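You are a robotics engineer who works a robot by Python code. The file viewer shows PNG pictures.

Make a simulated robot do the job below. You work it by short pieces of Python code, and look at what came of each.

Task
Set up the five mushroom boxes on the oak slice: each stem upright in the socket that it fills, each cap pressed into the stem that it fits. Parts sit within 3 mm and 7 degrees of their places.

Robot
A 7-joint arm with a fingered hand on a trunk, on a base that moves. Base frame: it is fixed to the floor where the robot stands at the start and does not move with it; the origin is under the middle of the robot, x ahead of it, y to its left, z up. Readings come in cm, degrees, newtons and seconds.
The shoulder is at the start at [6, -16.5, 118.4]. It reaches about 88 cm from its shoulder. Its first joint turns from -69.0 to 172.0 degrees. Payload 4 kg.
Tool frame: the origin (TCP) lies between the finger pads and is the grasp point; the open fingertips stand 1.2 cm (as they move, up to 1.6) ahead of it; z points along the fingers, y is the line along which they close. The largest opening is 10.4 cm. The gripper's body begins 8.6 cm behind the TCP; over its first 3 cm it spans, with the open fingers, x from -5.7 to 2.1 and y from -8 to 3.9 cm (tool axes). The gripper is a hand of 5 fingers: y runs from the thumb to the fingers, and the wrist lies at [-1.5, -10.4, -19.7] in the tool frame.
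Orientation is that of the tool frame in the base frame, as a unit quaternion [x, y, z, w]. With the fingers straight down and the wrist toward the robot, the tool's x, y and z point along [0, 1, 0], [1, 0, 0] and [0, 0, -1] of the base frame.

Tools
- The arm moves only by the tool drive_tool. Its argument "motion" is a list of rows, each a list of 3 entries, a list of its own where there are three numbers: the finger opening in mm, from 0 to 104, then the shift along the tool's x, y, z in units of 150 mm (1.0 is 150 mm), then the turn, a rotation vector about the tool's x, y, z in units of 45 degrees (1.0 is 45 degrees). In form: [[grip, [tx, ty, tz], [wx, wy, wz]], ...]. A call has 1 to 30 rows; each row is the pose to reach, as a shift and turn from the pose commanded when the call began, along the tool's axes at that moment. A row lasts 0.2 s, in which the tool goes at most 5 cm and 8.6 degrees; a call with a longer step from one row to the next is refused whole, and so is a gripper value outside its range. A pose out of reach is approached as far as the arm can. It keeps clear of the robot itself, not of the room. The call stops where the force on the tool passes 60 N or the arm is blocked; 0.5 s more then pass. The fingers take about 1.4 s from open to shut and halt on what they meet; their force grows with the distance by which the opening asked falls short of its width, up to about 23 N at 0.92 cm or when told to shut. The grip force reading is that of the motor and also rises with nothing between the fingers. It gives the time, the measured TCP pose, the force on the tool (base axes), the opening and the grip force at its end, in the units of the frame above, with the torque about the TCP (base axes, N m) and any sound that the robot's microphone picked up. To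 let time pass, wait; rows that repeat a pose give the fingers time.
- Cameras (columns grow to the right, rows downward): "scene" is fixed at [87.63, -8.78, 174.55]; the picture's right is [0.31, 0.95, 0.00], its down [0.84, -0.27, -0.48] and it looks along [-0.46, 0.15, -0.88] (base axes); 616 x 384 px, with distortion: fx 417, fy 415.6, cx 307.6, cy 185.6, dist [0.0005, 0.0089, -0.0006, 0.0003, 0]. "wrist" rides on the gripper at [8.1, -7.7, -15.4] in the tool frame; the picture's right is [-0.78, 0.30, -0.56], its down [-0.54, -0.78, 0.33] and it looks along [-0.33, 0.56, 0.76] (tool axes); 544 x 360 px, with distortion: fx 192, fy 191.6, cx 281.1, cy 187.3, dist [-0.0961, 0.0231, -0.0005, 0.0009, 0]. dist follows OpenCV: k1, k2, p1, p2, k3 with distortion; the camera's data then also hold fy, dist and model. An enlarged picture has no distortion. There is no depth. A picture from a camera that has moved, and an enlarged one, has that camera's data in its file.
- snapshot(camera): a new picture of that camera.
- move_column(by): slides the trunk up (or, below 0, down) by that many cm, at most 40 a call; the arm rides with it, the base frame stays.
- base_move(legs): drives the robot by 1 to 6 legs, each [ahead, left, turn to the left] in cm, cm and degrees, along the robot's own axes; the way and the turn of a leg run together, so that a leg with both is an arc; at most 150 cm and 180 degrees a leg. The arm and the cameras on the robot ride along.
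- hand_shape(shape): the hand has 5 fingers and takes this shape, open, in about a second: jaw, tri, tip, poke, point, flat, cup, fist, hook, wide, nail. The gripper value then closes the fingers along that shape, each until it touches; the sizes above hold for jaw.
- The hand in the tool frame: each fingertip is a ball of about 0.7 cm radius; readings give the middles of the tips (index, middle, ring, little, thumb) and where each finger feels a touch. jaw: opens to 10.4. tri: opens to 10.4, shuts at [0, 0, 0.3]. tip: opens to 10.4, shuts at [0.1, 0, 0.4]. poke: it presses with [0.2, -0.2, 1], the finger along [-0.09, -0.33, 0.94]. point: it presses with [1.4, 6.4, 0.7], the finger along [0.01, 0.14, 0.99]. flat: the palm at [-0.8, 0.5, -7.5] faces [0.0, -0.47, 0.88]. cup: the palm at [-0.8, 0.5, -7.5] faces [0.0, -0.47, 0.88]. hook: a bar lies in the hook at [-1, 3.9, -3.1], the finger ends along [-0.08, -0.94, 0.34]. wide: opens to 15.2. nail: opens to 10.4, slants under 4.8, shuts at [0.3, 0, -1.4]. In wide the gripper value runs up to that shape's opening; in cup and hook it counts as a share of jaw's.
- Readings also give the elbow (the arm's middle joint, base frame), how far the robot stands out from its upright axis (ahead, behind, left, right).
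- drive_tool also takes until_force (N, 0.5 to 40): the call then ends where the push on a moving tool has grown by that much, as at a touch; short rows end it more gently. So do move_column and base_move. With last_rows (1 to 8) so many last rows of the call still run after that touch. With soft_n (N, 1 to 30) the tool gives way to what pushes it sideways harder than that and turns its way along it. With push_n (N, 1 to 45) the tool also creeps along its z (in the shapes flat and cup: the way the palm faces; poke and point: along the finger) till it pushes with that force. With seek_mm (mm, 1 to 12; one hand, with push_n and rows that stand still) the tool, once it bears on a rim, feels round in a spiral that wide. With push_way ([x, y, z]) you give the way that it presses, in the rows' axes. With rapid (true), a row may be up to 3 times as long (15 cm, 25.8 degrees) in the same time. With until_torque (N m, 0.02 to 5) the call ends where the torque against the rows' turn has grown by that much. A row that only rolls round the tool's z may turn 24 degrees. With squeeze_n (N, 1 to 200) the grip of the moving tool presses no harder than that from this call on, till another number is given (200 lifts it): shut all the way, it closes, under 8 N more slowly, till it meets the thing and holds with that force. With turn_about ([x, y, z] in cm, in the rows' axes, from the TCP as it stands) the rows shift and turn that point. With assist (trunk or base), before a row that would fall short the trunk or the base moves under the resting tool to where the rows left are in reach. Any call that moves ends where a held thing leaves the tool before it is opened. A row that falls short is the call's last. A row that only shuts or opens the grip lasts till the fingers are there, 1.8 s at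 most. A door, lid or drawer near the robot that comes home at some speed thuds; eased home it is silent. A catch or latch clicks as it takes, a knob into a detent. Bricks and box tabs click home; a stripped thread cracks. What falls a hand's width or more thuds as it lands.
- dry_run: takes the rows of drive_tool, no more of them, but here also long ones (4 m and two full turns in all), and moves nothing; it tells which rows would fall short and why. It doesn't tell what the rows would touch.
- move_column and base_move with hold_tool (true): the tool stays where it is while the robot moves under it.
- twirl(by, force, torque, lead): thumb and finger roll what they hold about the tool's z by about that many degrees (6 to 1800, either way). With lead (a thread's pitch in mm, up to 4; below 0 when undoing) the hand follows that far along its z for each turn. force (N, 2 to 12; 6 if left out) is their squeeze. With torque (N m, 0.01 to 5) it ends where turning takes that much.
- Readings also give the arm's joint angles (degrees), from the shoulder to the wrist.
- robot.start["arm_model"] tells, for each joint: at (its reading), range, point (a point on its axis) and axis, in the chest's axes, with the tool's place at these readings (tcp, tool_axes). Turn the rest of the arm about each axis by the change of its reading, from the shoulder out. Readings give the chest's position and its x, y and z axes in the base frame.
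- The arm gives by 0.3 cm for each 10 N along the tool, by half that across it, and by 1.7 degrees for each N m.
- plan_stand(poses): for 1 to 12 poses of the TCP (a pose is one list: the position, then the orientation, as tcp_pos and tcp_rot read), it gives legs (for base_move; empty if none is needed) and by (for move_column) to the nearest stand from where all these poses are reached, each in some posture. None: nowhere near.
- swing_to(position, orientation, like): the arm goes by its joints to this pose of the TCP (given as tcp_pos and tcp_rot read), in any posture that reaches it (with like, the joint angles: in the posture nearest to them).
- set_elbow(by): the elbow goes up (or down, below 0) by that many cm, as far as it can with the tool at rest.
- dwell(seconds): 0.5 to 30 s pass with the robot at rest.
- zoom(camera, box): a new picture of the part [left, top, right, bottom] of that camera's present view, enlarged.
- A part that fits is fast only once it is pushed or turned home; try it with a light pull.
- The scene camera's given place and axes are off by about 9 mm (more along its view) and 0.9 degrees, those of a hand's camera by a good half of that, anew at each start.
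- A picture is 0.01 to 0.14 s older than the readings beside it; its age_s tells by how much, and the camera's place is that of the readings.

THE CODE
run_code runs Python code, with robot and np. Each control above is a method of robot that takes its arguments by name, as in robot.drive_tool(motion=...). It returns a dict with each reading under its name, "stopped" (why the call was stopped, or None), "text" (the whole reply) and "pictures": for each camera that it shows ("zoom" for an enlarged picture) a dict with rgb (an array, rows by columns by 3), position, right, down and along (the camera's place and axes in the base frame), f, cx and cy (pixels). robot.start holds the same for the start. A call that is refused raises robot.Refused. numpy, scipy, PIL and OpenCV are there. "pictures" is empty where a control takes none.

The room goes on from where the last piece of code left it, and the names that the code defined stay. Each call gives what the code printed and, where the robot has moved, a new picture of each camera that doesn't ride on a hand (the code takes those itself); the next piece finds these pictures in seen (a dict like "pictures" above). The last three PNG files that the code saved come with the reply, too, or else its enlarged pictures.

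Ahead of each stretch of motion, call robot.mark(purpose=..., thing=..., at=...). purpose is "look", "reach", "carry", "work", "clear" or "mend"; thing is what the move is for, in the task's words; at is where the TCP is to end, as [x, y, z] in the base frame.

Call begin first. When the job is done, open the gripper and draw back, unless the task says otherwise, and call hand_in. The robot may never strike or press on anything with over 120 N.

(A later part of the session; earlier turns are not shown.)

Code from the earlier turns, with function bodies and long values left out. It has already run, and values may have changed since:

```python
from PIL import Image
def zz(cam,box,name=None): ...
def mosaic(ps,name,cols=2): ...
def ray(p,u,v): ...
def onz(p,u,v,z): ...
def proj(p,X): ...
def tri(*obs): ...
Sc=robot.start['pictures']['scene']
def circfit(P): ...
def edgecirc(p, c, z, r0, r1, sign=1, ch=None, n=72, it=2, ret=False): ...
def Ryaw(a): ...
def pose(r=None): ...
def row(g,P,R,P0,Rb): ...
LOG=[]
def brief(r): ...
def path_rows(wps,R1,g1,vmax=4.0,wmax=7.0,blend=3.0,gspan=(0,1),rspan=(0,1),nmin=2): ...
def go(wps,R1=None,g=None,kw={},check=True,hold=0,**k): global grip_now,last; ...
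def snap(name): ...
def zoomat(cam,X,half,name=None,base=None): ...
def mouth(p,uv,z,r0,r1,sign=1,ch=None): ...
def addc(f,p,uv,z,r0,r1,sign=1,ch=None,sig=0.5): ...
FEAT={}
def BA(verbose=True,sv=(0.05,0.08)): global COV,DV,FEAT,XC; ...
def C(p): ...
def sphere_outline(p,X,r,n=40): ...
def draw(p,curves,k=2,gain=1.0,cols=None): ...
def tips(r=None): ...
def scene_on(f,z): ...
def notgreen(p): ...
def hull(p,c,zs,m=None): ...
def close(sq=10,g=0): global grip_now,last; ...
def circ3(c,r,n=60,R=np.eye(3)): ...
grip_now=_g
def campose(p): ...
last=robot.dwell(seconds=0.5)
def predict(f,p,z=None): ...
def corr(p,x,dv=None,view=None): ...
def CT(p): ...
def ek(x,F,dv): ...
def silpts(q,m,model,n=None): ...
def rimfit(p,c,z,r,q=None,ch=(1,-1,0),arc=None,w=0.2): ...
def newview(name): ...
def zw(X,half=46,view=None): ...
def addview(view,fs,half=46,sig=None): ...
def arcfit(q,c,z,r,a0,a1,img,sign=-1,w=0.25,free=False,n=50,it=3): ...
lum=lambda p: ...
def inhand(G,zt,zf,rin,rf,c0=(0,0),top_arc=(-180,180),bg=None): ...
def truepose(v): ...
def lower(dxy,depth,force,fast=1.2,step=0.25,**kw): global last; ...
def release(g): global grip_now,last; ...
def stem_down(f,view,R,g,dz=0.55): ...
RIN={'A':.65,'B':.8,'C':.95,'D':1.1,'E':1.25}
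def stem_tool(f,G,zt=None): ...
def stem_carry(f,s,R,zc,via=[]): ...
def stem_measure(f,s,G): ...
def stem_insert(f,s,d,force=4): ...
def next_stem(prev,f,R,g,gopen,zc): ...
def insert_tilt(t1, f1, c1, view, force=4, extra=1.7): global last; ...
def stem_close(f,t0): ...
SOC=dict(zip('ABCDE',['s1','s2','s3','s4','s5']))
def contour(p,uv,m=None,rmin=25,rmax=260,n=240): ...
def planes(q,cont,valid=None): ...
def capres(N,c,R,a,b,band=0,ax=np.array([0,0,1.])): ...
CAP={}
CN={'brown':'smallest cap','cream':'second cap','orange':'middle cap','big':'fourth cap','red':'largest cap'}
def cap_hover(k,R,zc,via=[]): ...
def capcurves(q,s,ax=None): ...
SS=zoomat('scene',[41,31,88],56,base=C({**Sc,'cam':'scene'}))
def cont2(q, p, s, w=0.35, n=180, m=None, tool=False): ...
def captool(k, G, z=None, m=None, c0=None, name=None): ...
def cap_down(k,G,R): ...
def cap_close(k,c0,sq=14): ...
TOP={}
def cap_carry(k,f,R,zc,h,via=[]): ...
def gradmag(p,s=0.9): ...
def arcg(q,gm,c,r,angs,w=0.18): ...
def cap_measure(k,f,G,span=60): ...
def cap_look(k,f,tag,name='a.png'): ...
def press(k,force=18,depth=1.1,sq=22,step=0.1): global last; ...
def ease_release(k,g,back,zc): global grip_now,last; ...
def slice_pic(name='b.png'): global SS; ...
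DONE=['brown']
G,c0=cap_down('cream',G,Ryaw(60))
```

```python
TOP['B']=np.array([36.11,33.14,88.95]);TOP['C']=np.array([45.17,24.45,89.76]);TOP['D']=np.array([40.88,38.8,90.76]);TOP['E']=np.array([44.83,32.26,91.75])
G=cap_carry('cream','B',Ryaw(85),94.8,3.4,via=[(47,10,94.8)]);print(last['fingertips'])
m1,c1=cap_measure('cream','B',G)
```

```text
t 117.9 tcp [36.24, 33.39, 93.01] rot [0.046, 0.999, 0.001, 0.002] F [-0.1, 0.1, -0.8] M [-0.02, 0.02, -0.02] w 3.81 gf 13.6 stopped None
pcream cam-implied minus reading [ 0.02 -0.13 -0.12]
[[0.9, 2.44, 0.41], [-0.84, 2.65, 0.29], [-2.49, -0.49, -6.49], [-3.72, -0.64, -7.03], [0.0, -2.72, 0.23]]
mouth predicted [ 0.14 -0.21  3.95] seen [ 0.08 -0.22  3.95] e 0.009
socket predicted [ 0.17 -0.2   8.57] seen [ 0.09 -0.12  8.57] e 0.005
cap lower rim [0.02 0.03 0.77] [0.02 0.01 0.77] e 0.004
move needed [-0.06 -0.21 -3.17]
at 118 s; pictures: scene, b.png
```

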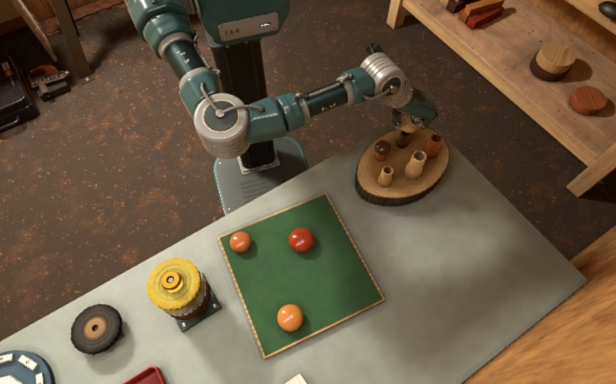

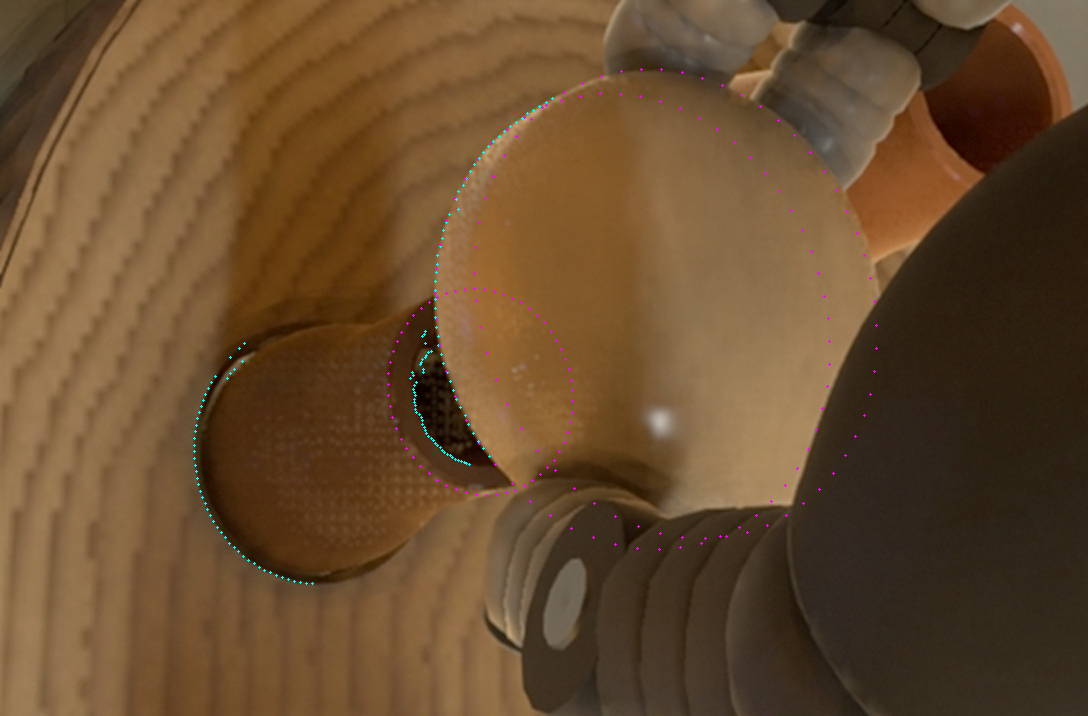

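```python
def cap_insert(k,f,d):
    P0=pose()[0];lower(d[:2],-d[2]+.6,4,fast=1.5,step=0.2)
    gap=-d[2]-(P0-pose()[0])[2];print('gap left',gap)
    if gap<0.35: press(k)
    cap_look(k,f,'u');return gap
cap_insert('cream','B',np.array([-0.07,-0.19,-3.17]))
```

```text
t 121.3 tcp [36.13, 32.99, 89.73] rot [0.046, 0.999, 0.001, 0.002] F [-0.1, 0.9, 0.3] M [0.04, -0.03, -0.01] w 3.79 gf 14.5 stopped stopped in row 14: the force on the tool changed by as much as was asked; the commanded pose now lies on the row's line, as far along as the tool got
went [-0.11 -0.4  -3.28] ['touch: [[0.87, 2.1, 0.46], [-0.7, 2.15, 0.32], -, -, [0.03, -2.13, 0.25]]']
gap left -0.11000000000000121
t 123.6 tcp [36.08, 33.02, 89.73] rot [0.045, 0.999, 0.006, 0.002] F [0.0, 0.2, 17.2] M [0.01, -0.01, -0.01] w 3.55 gf 22.3 stopped None
went [-0.05  0.03  0.  ]
['fingertips: [[0.9, 2.44, 0.41], [-0.93, 2.61, 0.28], [-2.46, -0.37, -6.45], [-3.72, -0.64, -7.03], [-0.02, -2.56, 0.31]]', 'touch: [[0.83, 2.11, 0.35], [-0.79, 2.14, 0.37], -, -, [-0.08, -2.2, 0.32]]', "joints allow a turn about the tool's z of: [70.0, -60.0]", 'heard: snap']
['touch', 'heard']
ucream cam-implied minus reading [ 0.14  0.01 -0.13]
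at 124 s; pictures: scene, a.png
```

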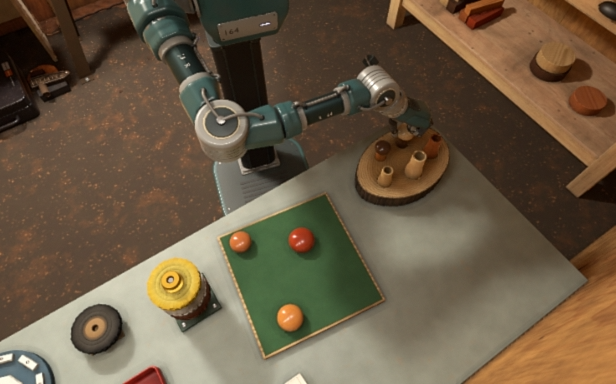

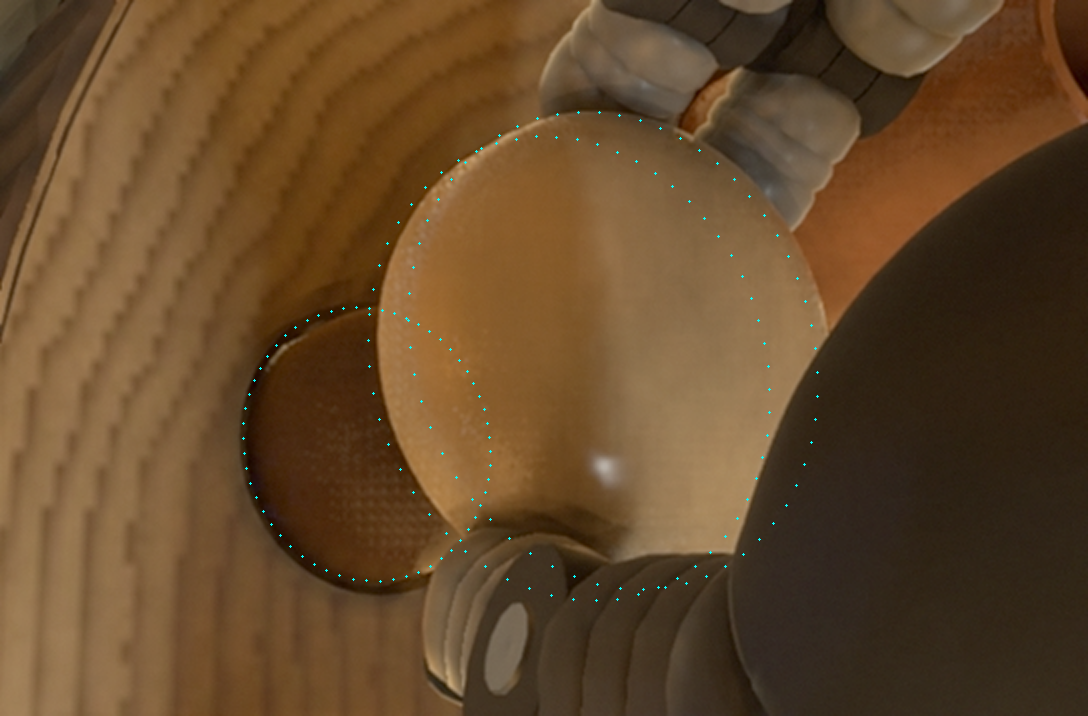

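```python
q=C({**Sc,'cam':'scene'})
print('stack base corners',onz(q,182,331,81),onz(q,220,309,81),'hub',[onz(q,171,279,z) for z in (90,94,98)])
ease_release('cream',56,0.85,94.5);DONE.append('cream')
G=cap_hover('orange',Ryaw(35),95.3,[(42,11,94.5)])
c=captool('orange',G,name='a.png');slice_pic()
```

```text
stack base corners [ 64.44 -29.64  81.  ] [ 62.37 -20.95  81.  ] hub [array([ 55.79, -28.06,  90.  ]), array([ 57.29, -27.14,  94.  ]), array([ 58.8 , -26.22,  98.  ])]
t 125.3 tcp [36.17, 32.91, 89.6] rot [0.045, 0.999, 0.0, 0.003] F [-0.6, 0.2, 0.3] M [0.0, 0.0, 0.01] w 5.6 gf 0.1 stopped None
t 130.5 tcp [48.84, -12.77, 85.86] rot [0.462, 0.887, 0.001, 0.001] F [-0.1, -0.3, -0.6] M [-0.01, 0.03, 0.01] w 6.62 gf 0.2 stopped None
horange cam-implied minus reading [ 0.   -0.35  0.15]
orange predicted [-0.17  0.12  3.93] seen [-0.14 -0.01  3.93] n 51 e 0.006
at 131 s; pictures: scene, a.png, b.png
```

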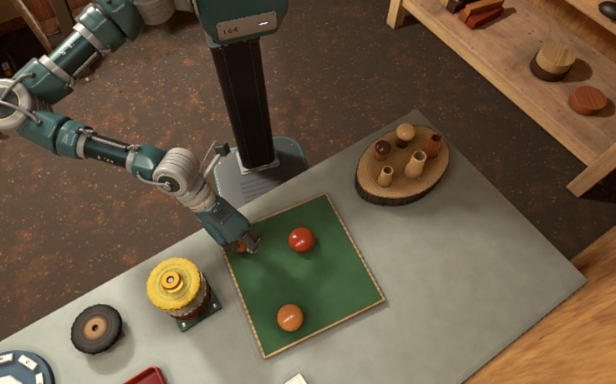

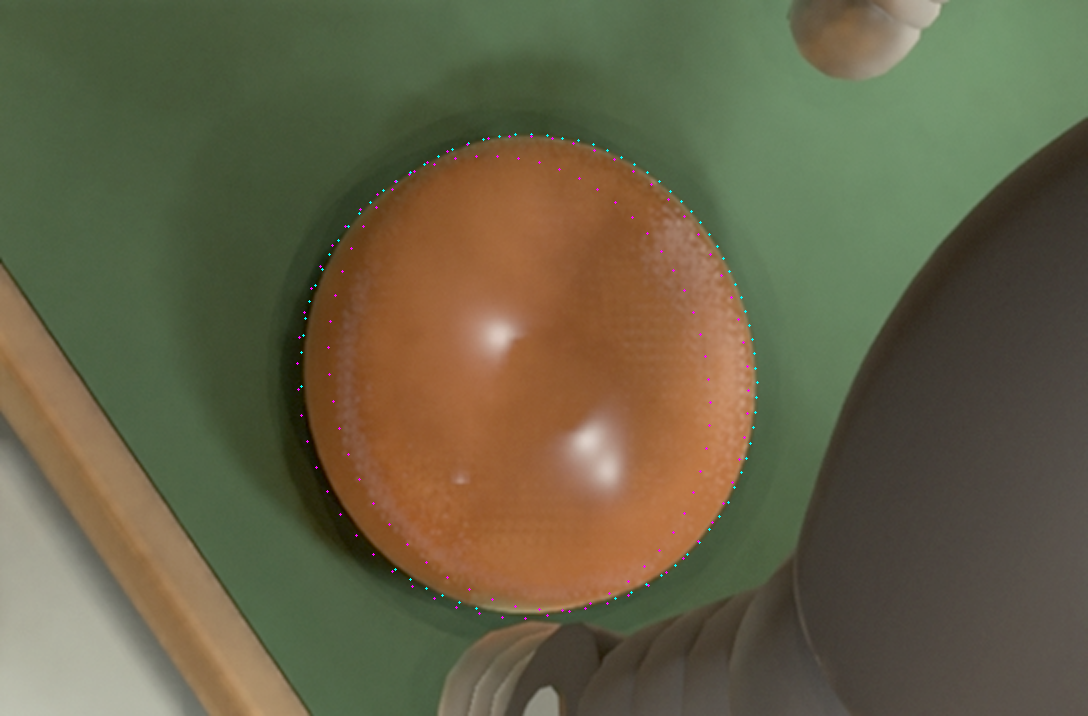

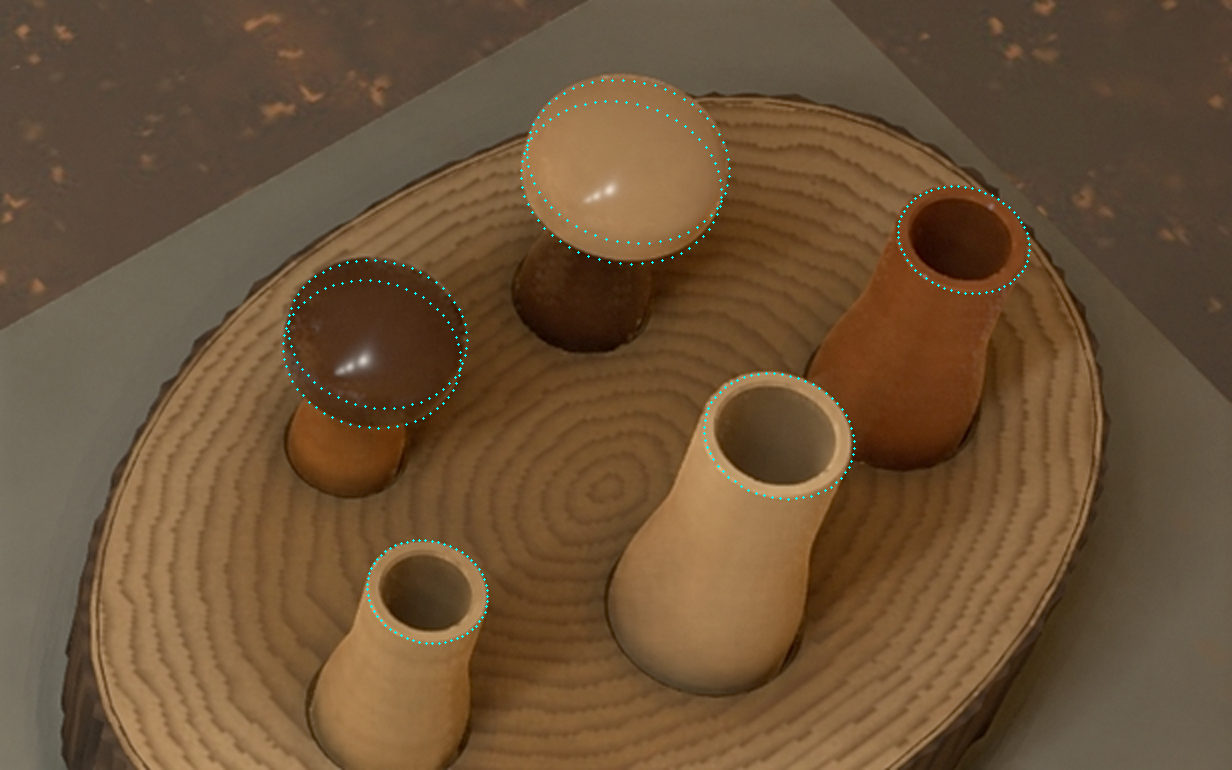

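```python
G,c0=cap_down('orange',G,Ryaw(35))
assert np.linalg.norm(c0[:2])<0.35
Gc=cap_close('orange',c0)
```

```text
orange predicted [-0.17  0.12  3.93] seen [-0.14 -0.01  3.93] n 51 e 0.006
t 131.5 tcp [48.96, -12.86, 82.62] rot [0.462, 0.887, 0.001, 0.001] F [0.7, 0.0, -0.1] M [0.0, -0.02, 0.0] w 6.62 gf 0.1 stopped None
gorange cam-implied minus reading [ 0.04 -0.08  0.08]
orange predicted [-0.12 -0.02  0.66] seen [-0.06 -0.12  0.66] n 25 e 0.007
t 133.5 tcp [48.95, -12.87, 82.64] rot [0.462, 0.887, 0.001, 0.001] F [0.2, -0.1, -0.1] M [-0.02, 0.0, 0.03] w 4.21 gf 14.0 stopped None
[[0.99, 2.7, 0.37], [-0.88, 2.84, 0.36], [-2.5, -0.71, -6.32], [-3.56, -0.7, -6.71], [-0.02, -3.0, 0.34]] ['touch: [[0.91, 2.22, 0.33], [-0.74, 2.28, 0.4], -, -, [0.04, -2.43, 0.33]]']
corange cam-implied minus reading [ 0.05 -0.07  0.07]
orange predicted [-0.06 -0.12  0.66] seen [-0.08 -0.08  0.66] n 8 e 0.001
at 133 s; pictures: scene, a.png
```

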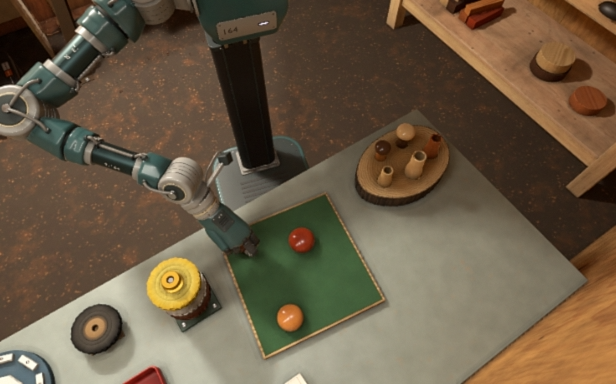

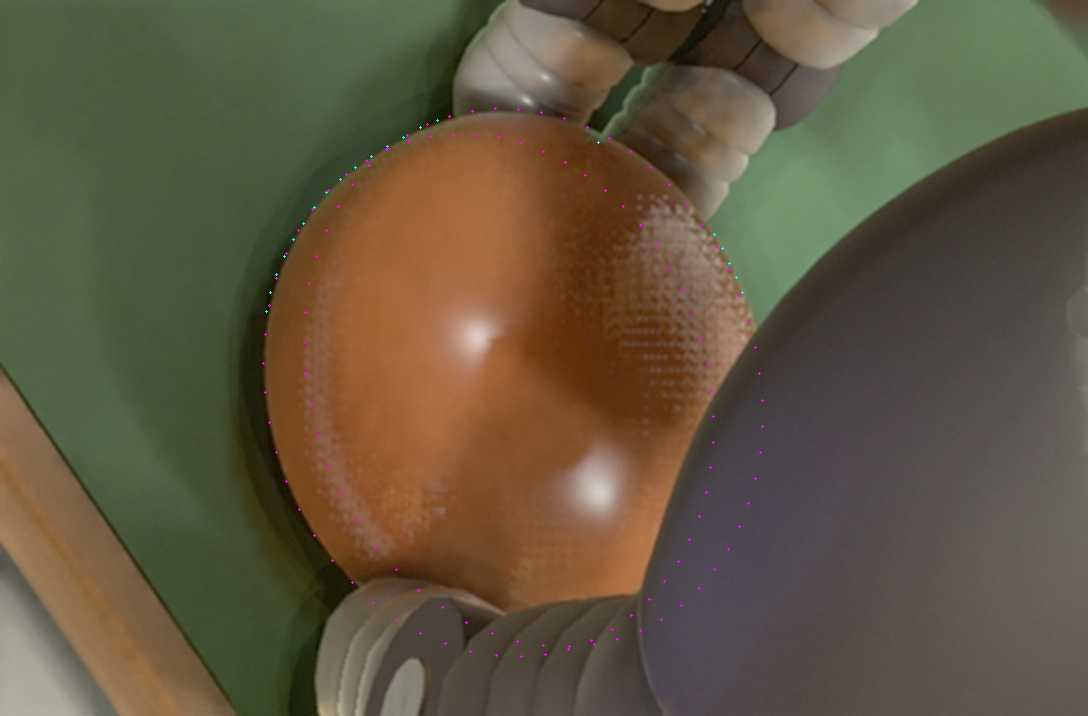

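```python
G=cap_carry('orange','C',Ryaw(40),95.0,3.6,via=[(47,8,94.5)]);print(last['fingertips'])
m1,c1=cap_measure('orange','C',G,span=50)
```

```text
t 137.8 tcp [45.29, 24.42, 94.01] rot [0.423, 0.906, -0.001, -0.003] F [0.3, 0.1, -0.8] M [-0.01, 0.01, 0.01] w 4.19 gf 14.3 stopped None
porange cam-implied minus reading [ 0.04 -0.06  0.05]
[[0.99, 2.7, 0.37], [-0.88, 2.84, 0.36], [-2.52, -0.57, -6.48], [-3.75, -0.61, -7.1], [-0.02, -3.0, 0.34]]
mouth predicted [ 0.12 -0.05  4.22] seen [ 0.14 -0.13  4.22] e 0.004
socket predicted [ 0.1  -0.05  9.65] seen [ 0.1  -0.07  9.65] e 0.006
cap lower rim [-0.08 -0.08  0.66] [-0.12 -0.1   0.66] e 0.008
move needed [-0.2   0.18 -3.56]
at 138 s; pictures: scene, b.png
```

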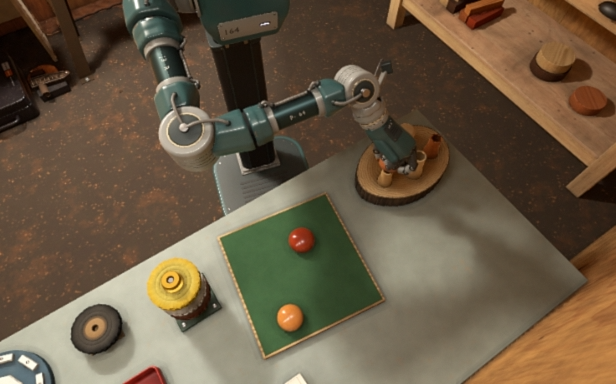

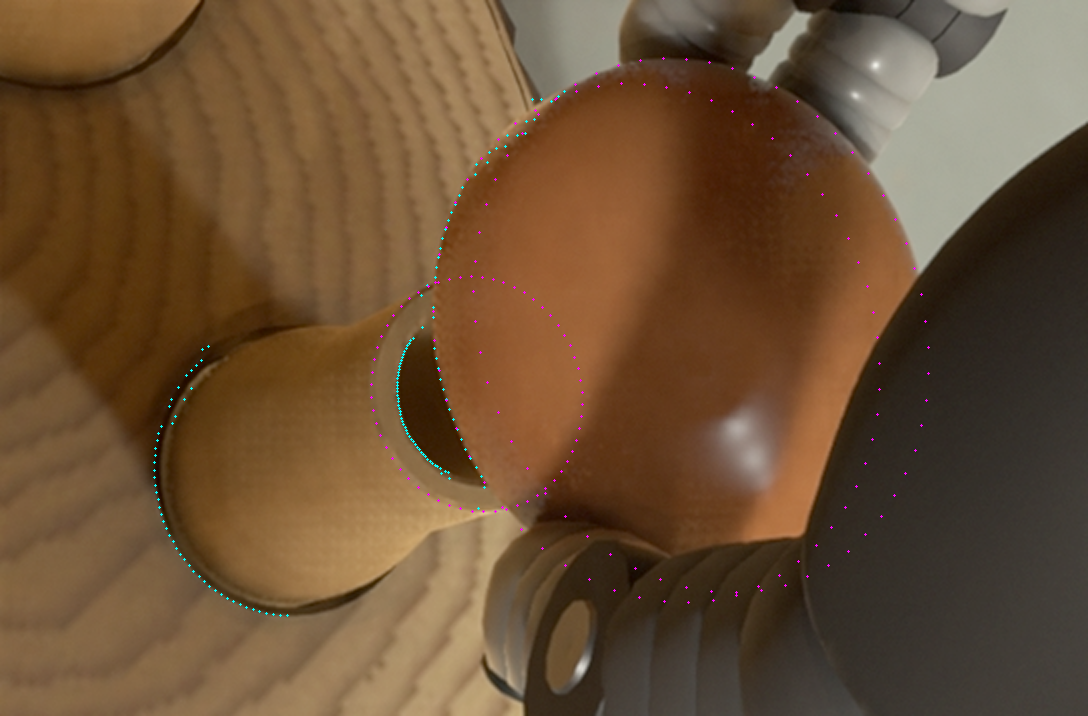

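```python
cap_insert('orange','C',np.array([-0.15,0.17,-3.56]))
```

```text
t 141.5 tcp [45.21, 24.61, 90.59] rot [0.423, 0.906, -0.001, -0.003] F [-0.5, 0.0, 1.2] M [0.06, -0.05, -0.04] w 4.16 gf 14.1 stopped stopped in row 16: the force on the tool changed by as much as was asked; the commanded pose now lies on the row's line, as far along as the tool got
went [-0.08  0.19 -3.42] ['touch: [[0.88, 2.2, 0.28], [-0.72, 2.27, 0.28], -, -, [-0.06, -2.54, 0.3]]']
gap left 0.13999999999999835
t 144.0 tcp [45.26, 24.74, 90.39] rot [0.423, 0.906, 0.003, -0.003] F [-2.0, -2.0, 17.2] M [-0.06, 0.01, 0.04] w 3.94 gf 22.1 stopped None
went [ 0.05  0.13 -0.2 ]
['fingertips: [[0.9, 2.67, 0.32], [-0.92, 2.72, 0.27], [-2.52, -0.57, -6.48], [-3.75, -0.61, -7.1], [-0.17, -2.99, 0.31]]', 'touch: [[0.76, 2.19, 0.36], [-0.72, 2.38, 0.32], -, -, [0.03, -2.52, 0.35]]', "joints allow a turn about the tool's z of: [80.0, -120.0]", 'heard: snap']
['touch', 'heard']
uorange cam-implied minus reading [-0.03 -0.2  -0.02]
at 144 s; pictures: scene, a.png
```

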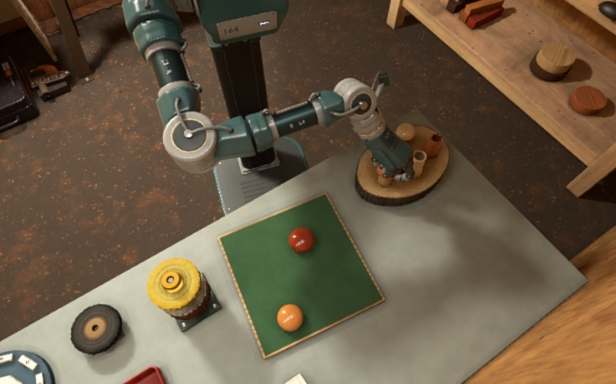

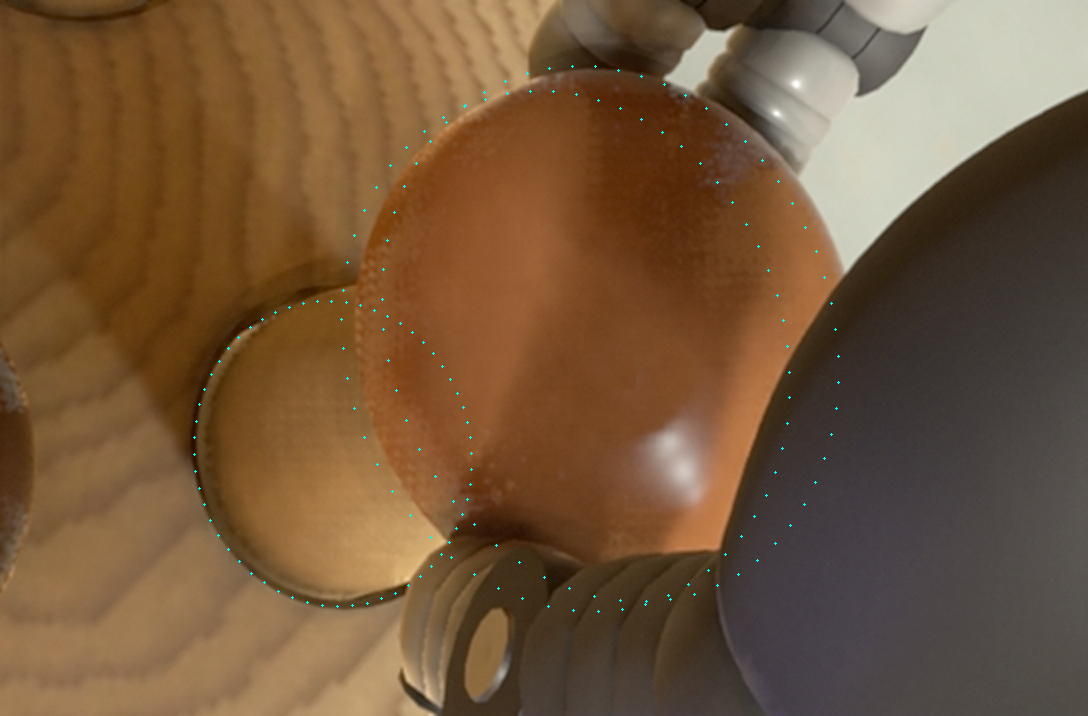

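```python
ease_release('orange',62,0.85,95.0);DONE.append('orange')
G=cap_hover('big',Ryaw(40),95.8,[(54,13,94.8)])
c=captool('big',G,name='a.png');slice_pic()
```

```text
t 145.9 tcp [45.27, 24.71, 90.34] rot [0.424, 0.906, -0.001, -0.004] F [0.4, -0.2, 1.0] M [0.0, 0.02, 0.0] w 6.12 gf 0.1 stopped None
t 149.9 tcp [69.17, -7.01, 86.02] rot [0.423, 0.906, 0.001, -0.001] F [-0.7, 0.0, 0.2] M [0.02, 0.02, 0.02] w 7.16 gf 0.0 stopped None
hbig cam-implied minus reading [-0.14 -0.23 -0.  ]
big predicted [0.19 0.12 4.02] seen [0.08 0.06 4.02] n 62 e 0.036
at 150 s; pictures: scene, a.png, b.png
```

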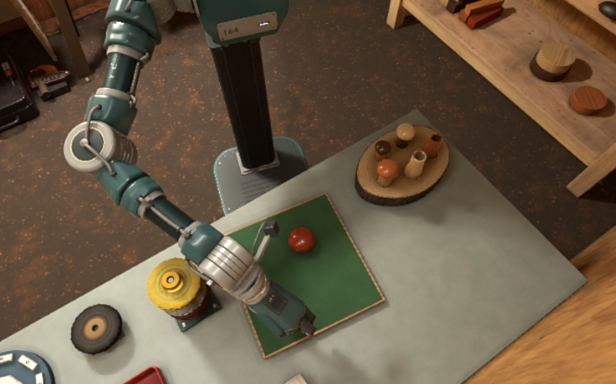

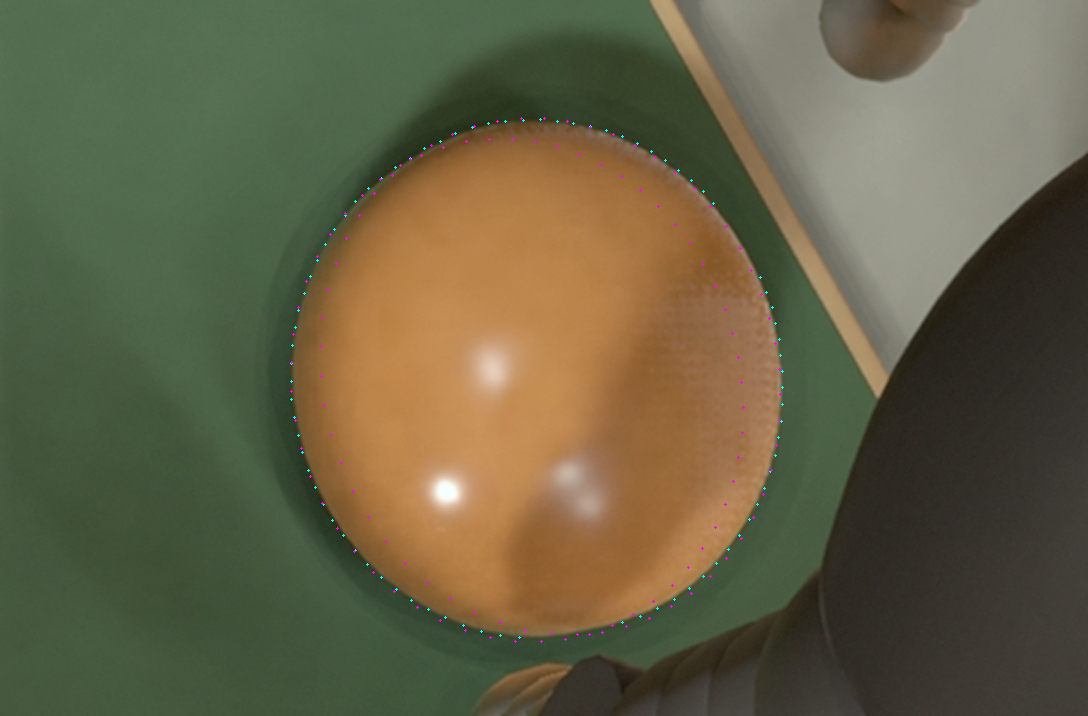

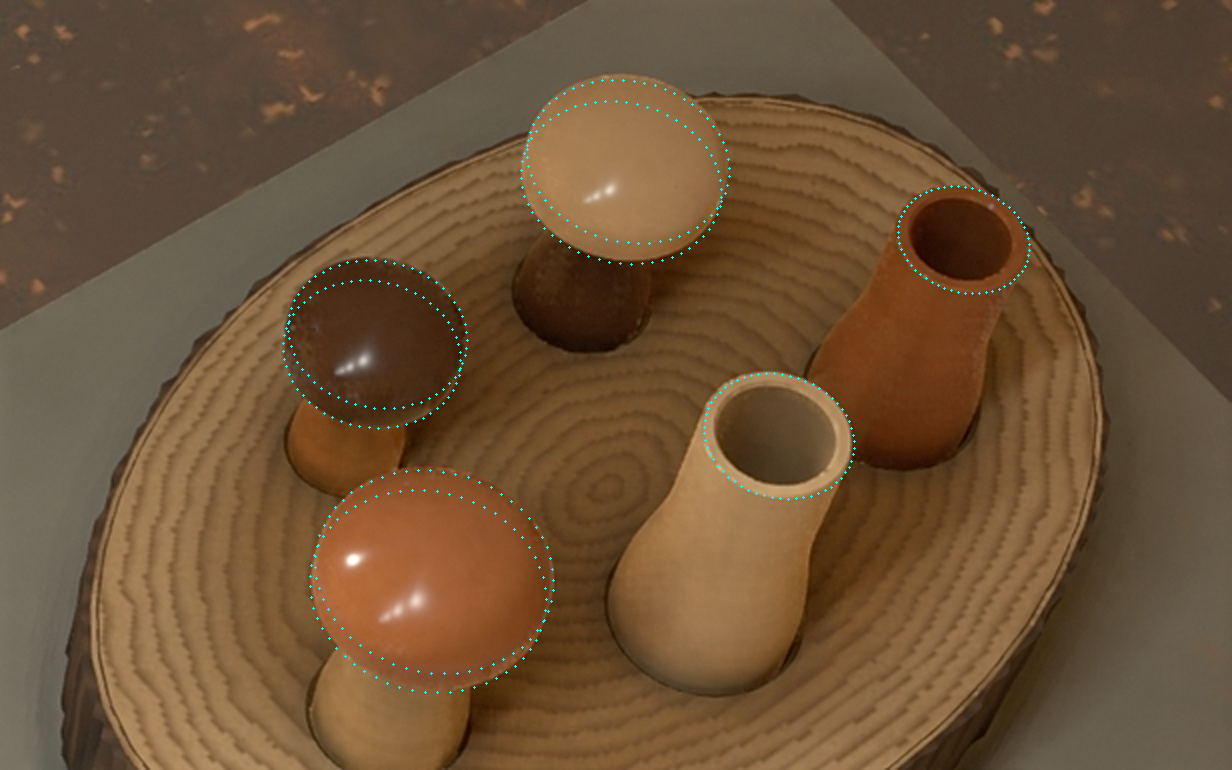

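```python
P,R=pose();wr=P+R@np.array([-1.5,-10.4,-19.7]);el=np.array(last['elbow']);print(wr,el)
for dz in (0,-3.3):
    seg=np.linspace(wr+[0,0,dz],el+[0,0,dz],60)
    ob=np.vstack([circ3([59,-26.3,97],5.3),circ3([59,-26.3,99],2)])
    print(dz,np.min(np.linalg.norm(seg[:,None]-ob[None],axis=2)))
zz('scene',[130,190,290,340],'a.png');
```

```text
[ 62.18 -14.89 105.71] [ 34.84 -31.6  109.15]
0 9.71613002941146
-3.3 6.828057229366588
at 150 s; pictures: a.png
```

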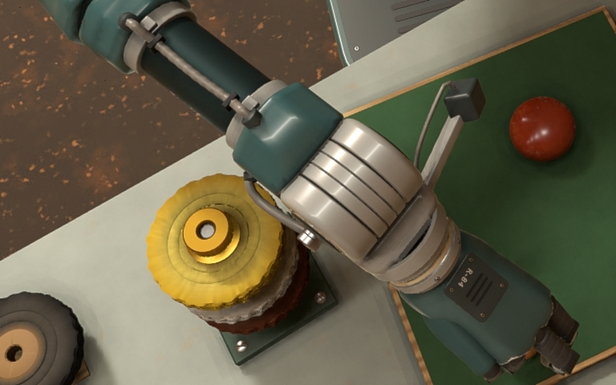

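```python
def cap_down(k,G,R,**kw):
    c=captool(k,G);P,Rr=pose();Rt=truepose(G['view'])[1]
    tgt=P+Rt@c+[0,0,0.72]-R@np.array([0.0,-0.05,0])
    go([(tgt[0],tgt[1],(tgt[2]+2*P[2])/3),tgt],R,vmax=1.5,**kw)
    v='g'+k;newview(v);G=zw([CAP[k][0],CAP[k][1],82.8],50,v);return G,captool(k,G,name='a.png')
G,c0=cap_down('big',G,Ryaw(18),rspan=(0,0.7),wmax=6)
assert np.linalg.norm(c0[:2])<0.35
Gc=cap_close('big',c0)
```

```text
big predicted [0.19 0.12 4.02] seen [0.08 0.06 4.02] n 62 e 0.036
t 151.9 tcp [69.33, -6.9, 82.68] rot [0.587, 0.809, 0.001, 0.002] F [-0.6, -0.9, -0.2] M [0.01, -0.01, 0.01] w 7.16 gf 0.1 stopped None
gbig cam-implied minus reading [-0.39 -0.07 -0.03]
big predicted [ 0.06 -0.06  0.67] seen [ 0.02 -0.06  0.67] n 28 e 0.007
t 154.3 tcp [69.37, -6.86, 82.69] rot [0.587, 0.809, 0.001, 0.002] F [-0.1, -0.3, 0.7] M [0.0, -0.01, -0.01] w 4.67 gf 13.6 stopped None
[[0.81, 2.96, 0.44], [-0.91, 2.99, 0.39], [-2.53, -0.63, -6.46], [-3.55, -0.58, -6.93], [0.08, -3.32, 0.27]] ['touch: [[0.64, 2.62, 0.46], [-0.77, 2.46, 0.37], -, -, [0.11, -2.81, 0.29]]']
cbig cam-implied minus reading [-0.38 -0.08 -0.03]
big predicted [ 0.02 -0.06  0.67] seen [ 0.01 -0.1   0.67] n 21 e 0.004
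at 154 s; pictures: scene, a.png
```

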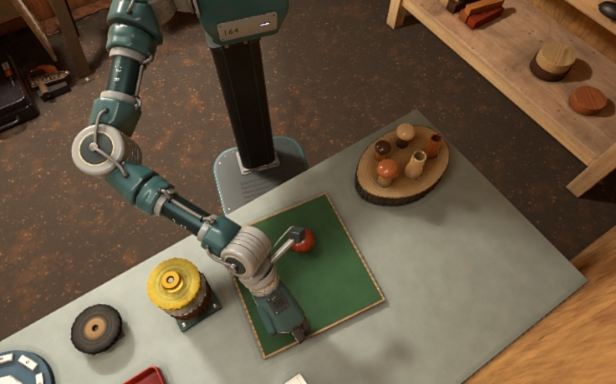

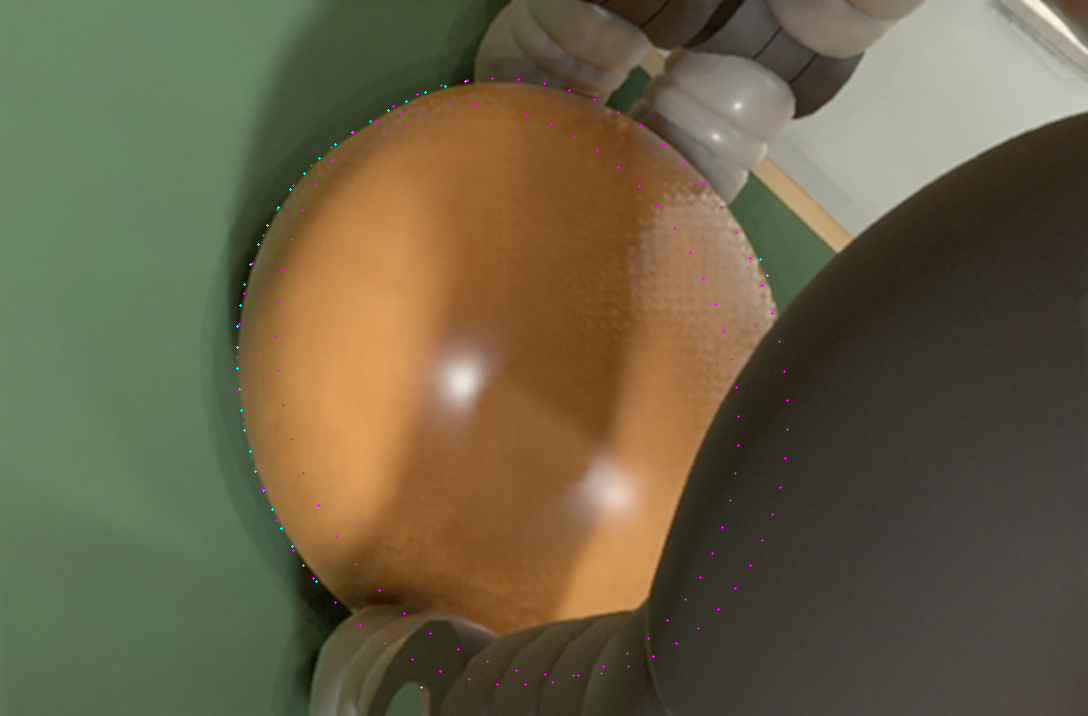

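```python
CAP['big'][3]=2.74;CAP['red'][3]=2.99
G=cap_carry('big','D',Ryaw(78),96.6,3.9,via=[(56,15,96.5)]);print(last['fingertips'])
m1,c1=cap_measure('big','D',G,span=50)
```

```text
t 160.0 tcp [40.73, 38.99, 95.17] rot [0.102, 0.995, -0.001, -0.001] F [0.2, 0.1, -1.7] M [0.01, -0.01, -0.01] w 4.64 gf 13.8 stopped None
pbig cam-implied minus reading [ 0.03 -0.16  0.01]
[[0.81, 2.96, 0.44], [-0.91, 2.99, 0.39], [-2.57, -0.51, -6.47], [-3.67, -0.65, -7.17], [0.08, -3.32, 0.27]]
mouth predicted [-0.16 -0.07  4.37] seen [-0.21 -0.06  4.37] e 0.015
socket predicted [-0.2 -0.  10.8] seen [-0.27  0.05 10.8 ] e 0.006
cap lower rim [ 0.01 -0.1   0.67] [-0.01 -0.1   0.67] e 0.008
move needed [ 0.2  -0.02 -3.7 ]
at 160 s; pictures: scene, b.png
```

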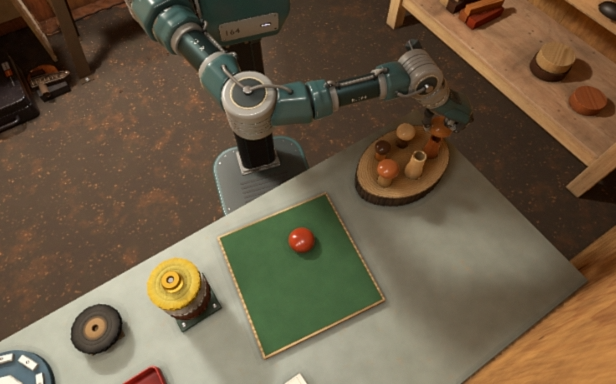

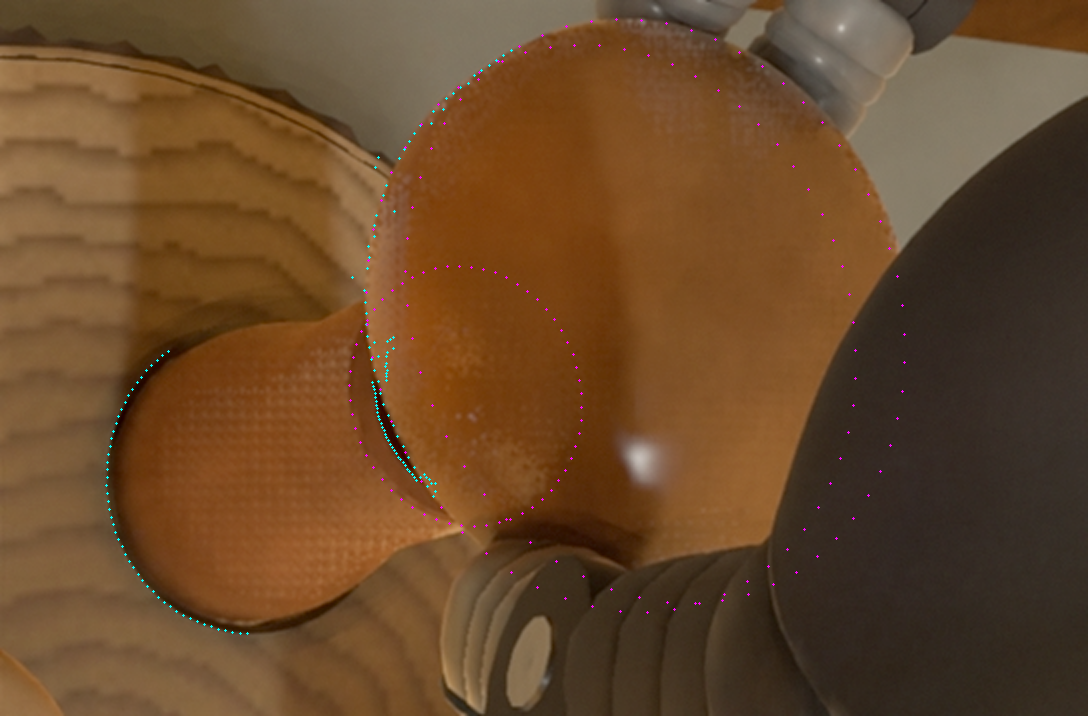

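```python
cap_insert('big','D',np.array([0.22,0.01,-3.7]))
```

```text
t 163.9 tcp [40.84, 38.92, 91.54] rot [0.102, 0.995, -0.001, -0.001] F [0.4, 0.9, 0.0] M [-0.03, -0.01, 0.0] w 4.59 gf 13.7 stopped stopped in row 17: the force on the tool changed by as much as was asked; the commanded pose now lies on the row's line, as far along as the tool got
went [ 0.11 -0.07 -3.63] ['touch: [[0.67, 2.47, 0.44], [-0.71, 2.48, 0.38], -, -, [0.02, -2.74, 0.38]]']
gap left 0.07000000000000473
t 166.3 tcp [40.83, 38.84, 91.49] rot [0.102, 0.995, 0.003, -0.001] F [2.2, 0.1, 16.6] M [0.0, -0.02, -0.01] w 4.36 gf 22.0 stopped None
went [-0.01 -0.08 -0.05]
['fingertips: [[0.76, 2.83, 0.38], [-0.81, 2.94, 0.39], [-2.48, -0.37, -6.44], [-3.67, -0.65, -7.17], [-0.1, -3.22, 0.31]]', 'touch: [[0.71, 2.53, 0.45], [-0.76, 2.44, 0.39], -, -, [-0.06, -2.8, 0.34]]', "joints allow a turn about the tool's z of: [30.0, -20.0]", 'heard: snap']
['touch', 'heard']
ubig cam-implied minus reading [ 0.07  0.12 -0.02]
at 166 s; pictures: scene, a.png
```

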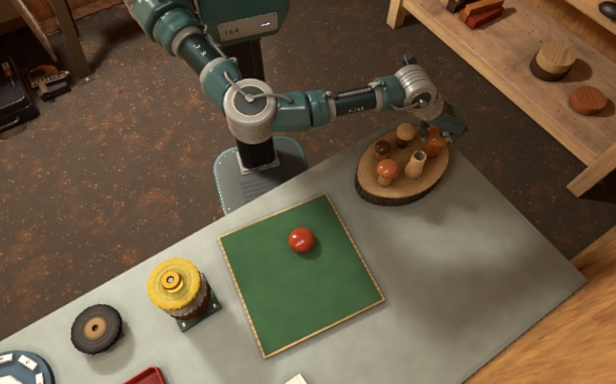

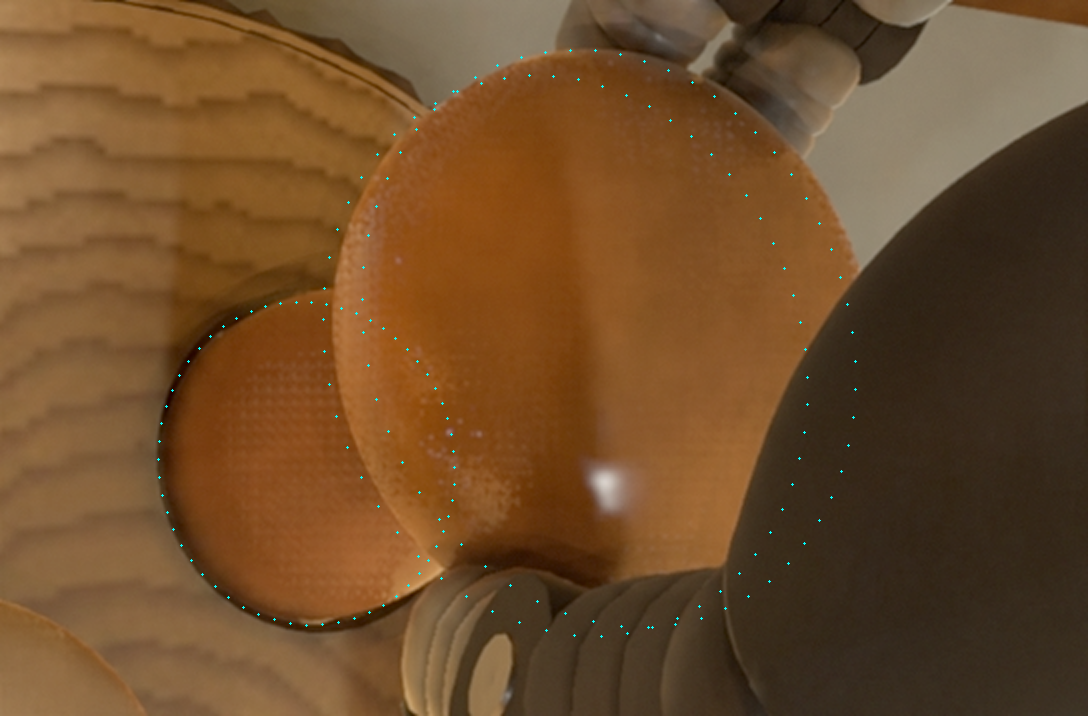

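```python
ease_release('big',67,0.85,96.5);DONE.append('big')
G=cap_hover('red',Ryaw(50),97.0,[(48,16,95.8)])
c=captool('red',G,name='a.png');slice_pic()
```

```text
t 168.0 tcp [40.76, 38.79, 91.46] rot [0.101, 0.995, -0.002, -0.002] F [0.2, 0.2, 0.7] M [0.0, -0.02, 0.02] w 6.66 gf 0.1 stopped None
t 172.6 tcp [52.9, 0.73, 85.93] rot [0.344, 0.939, 0.0, 0.002] F [1.7, -1.2, -0.1] M [-0.03, -0.01, 0.01] w 7.59 gf 0.1 stopped None
hred cam-implied minus reading [-0.17 -0.02 -0.03]
red predicted [-0.19  0.09  3.92] seen [-0.04  0.05  3.92] n 34 e 0.007
at 173 s; pictures: scene, a.png, b.png
```

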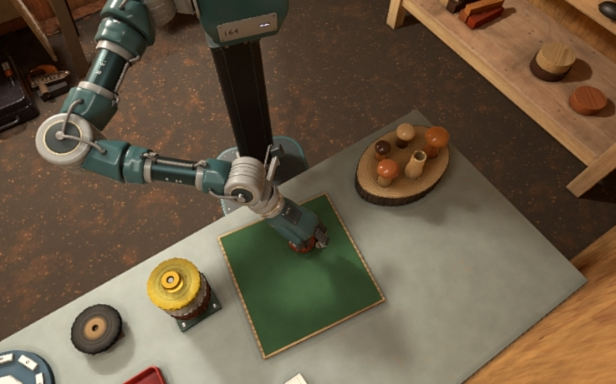

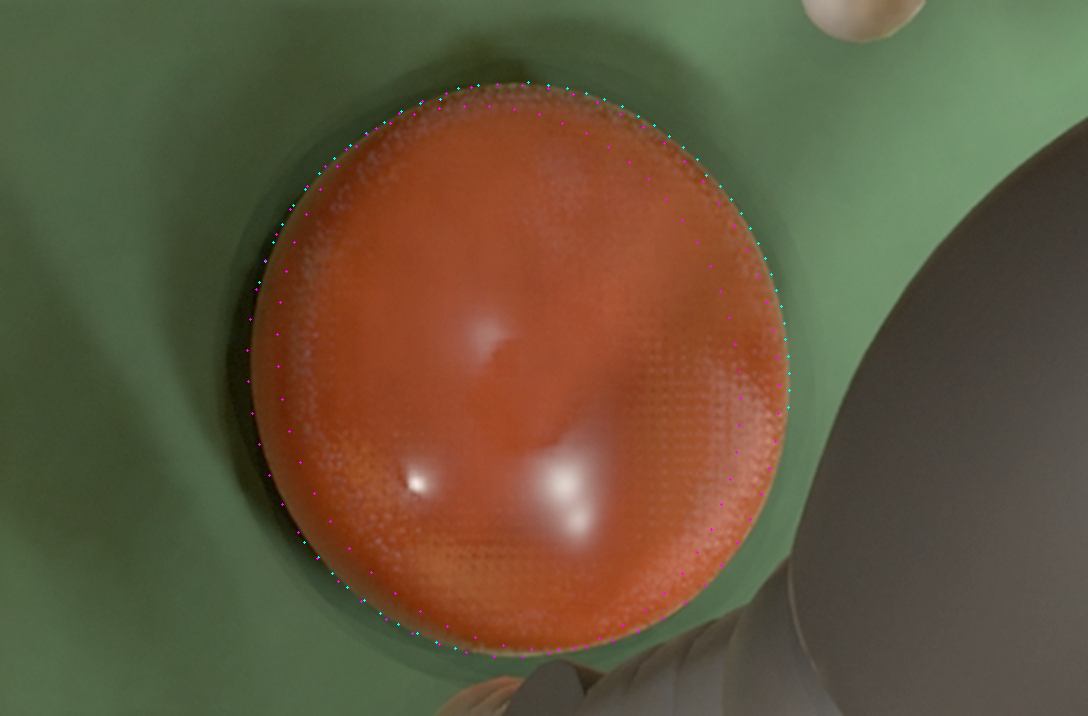

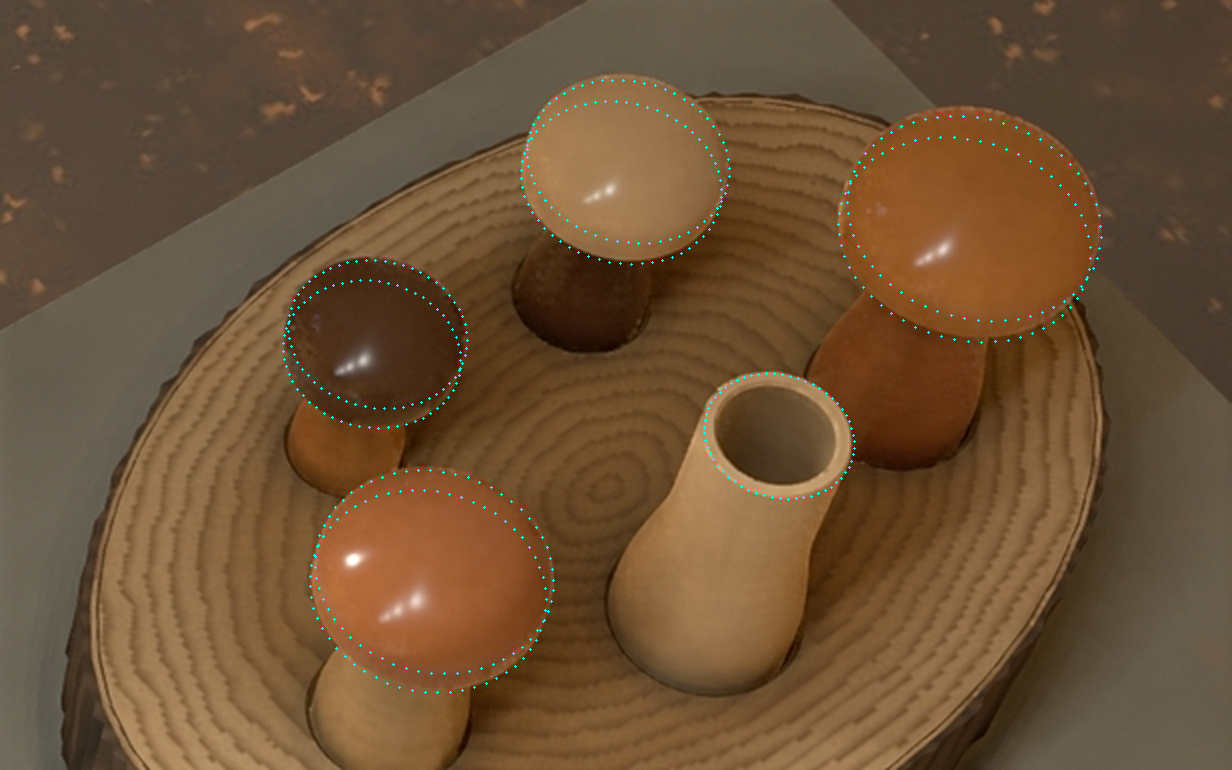

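```python
G,c0=cap_down('red',G,Ryaw(50))
assert np.linalg.norm(c0[:2])<0.35
Gc=cap_close('red',c0)
```

```text
red predicted [-0.19  0.09  3.92] seen [-0.04  0.05  3.92] n 34 e 0.007
t 174.4 tcp [53.07, 0.77, 82.73] rot [0.344, 0.939, 0.0, -0.003] F [-0.2, -1.0, -0.5] M [0.02, 0.0, 0.02] w 7.59 gf 0.2 stopped None
gred cam-implied minus reading [-0.13 -0.21 -0.05]
red predicted [-0.03  0.02  0.71] seen [ 0.01 -0.12  0.71] n 11 e 0.003
t 176.4 tcp [53.07, 0.78, 82.74] rot [0.344, 0.939, 0.0, -0.003] F [0.1, 0.1, 0.2] M [0.0, 0.0, 0.01] w 5.19 gf 13.2 stopped None
[[0.86, 3.37, 0.41], [-0.88, 3.25, 0.44], [-2.34, -0.73, -6.12], [-3.55, -0.76, -6.81], [0.05, -3.53, 0.3]] ['touch: [[0.72, 2.9, 0.36], [-0.8, 2.9, 0.45], -, -, [0.05, -3.01, 0.34]]']
cred cam-implied minus reading [-0.13 -0.21 -0.04]
red predicted [ 0.01 -0.12  0.71] seen [-0.01 -0.06  0.71] n 6 e 0.003
at 176 s; pictures: scene, a.png
```

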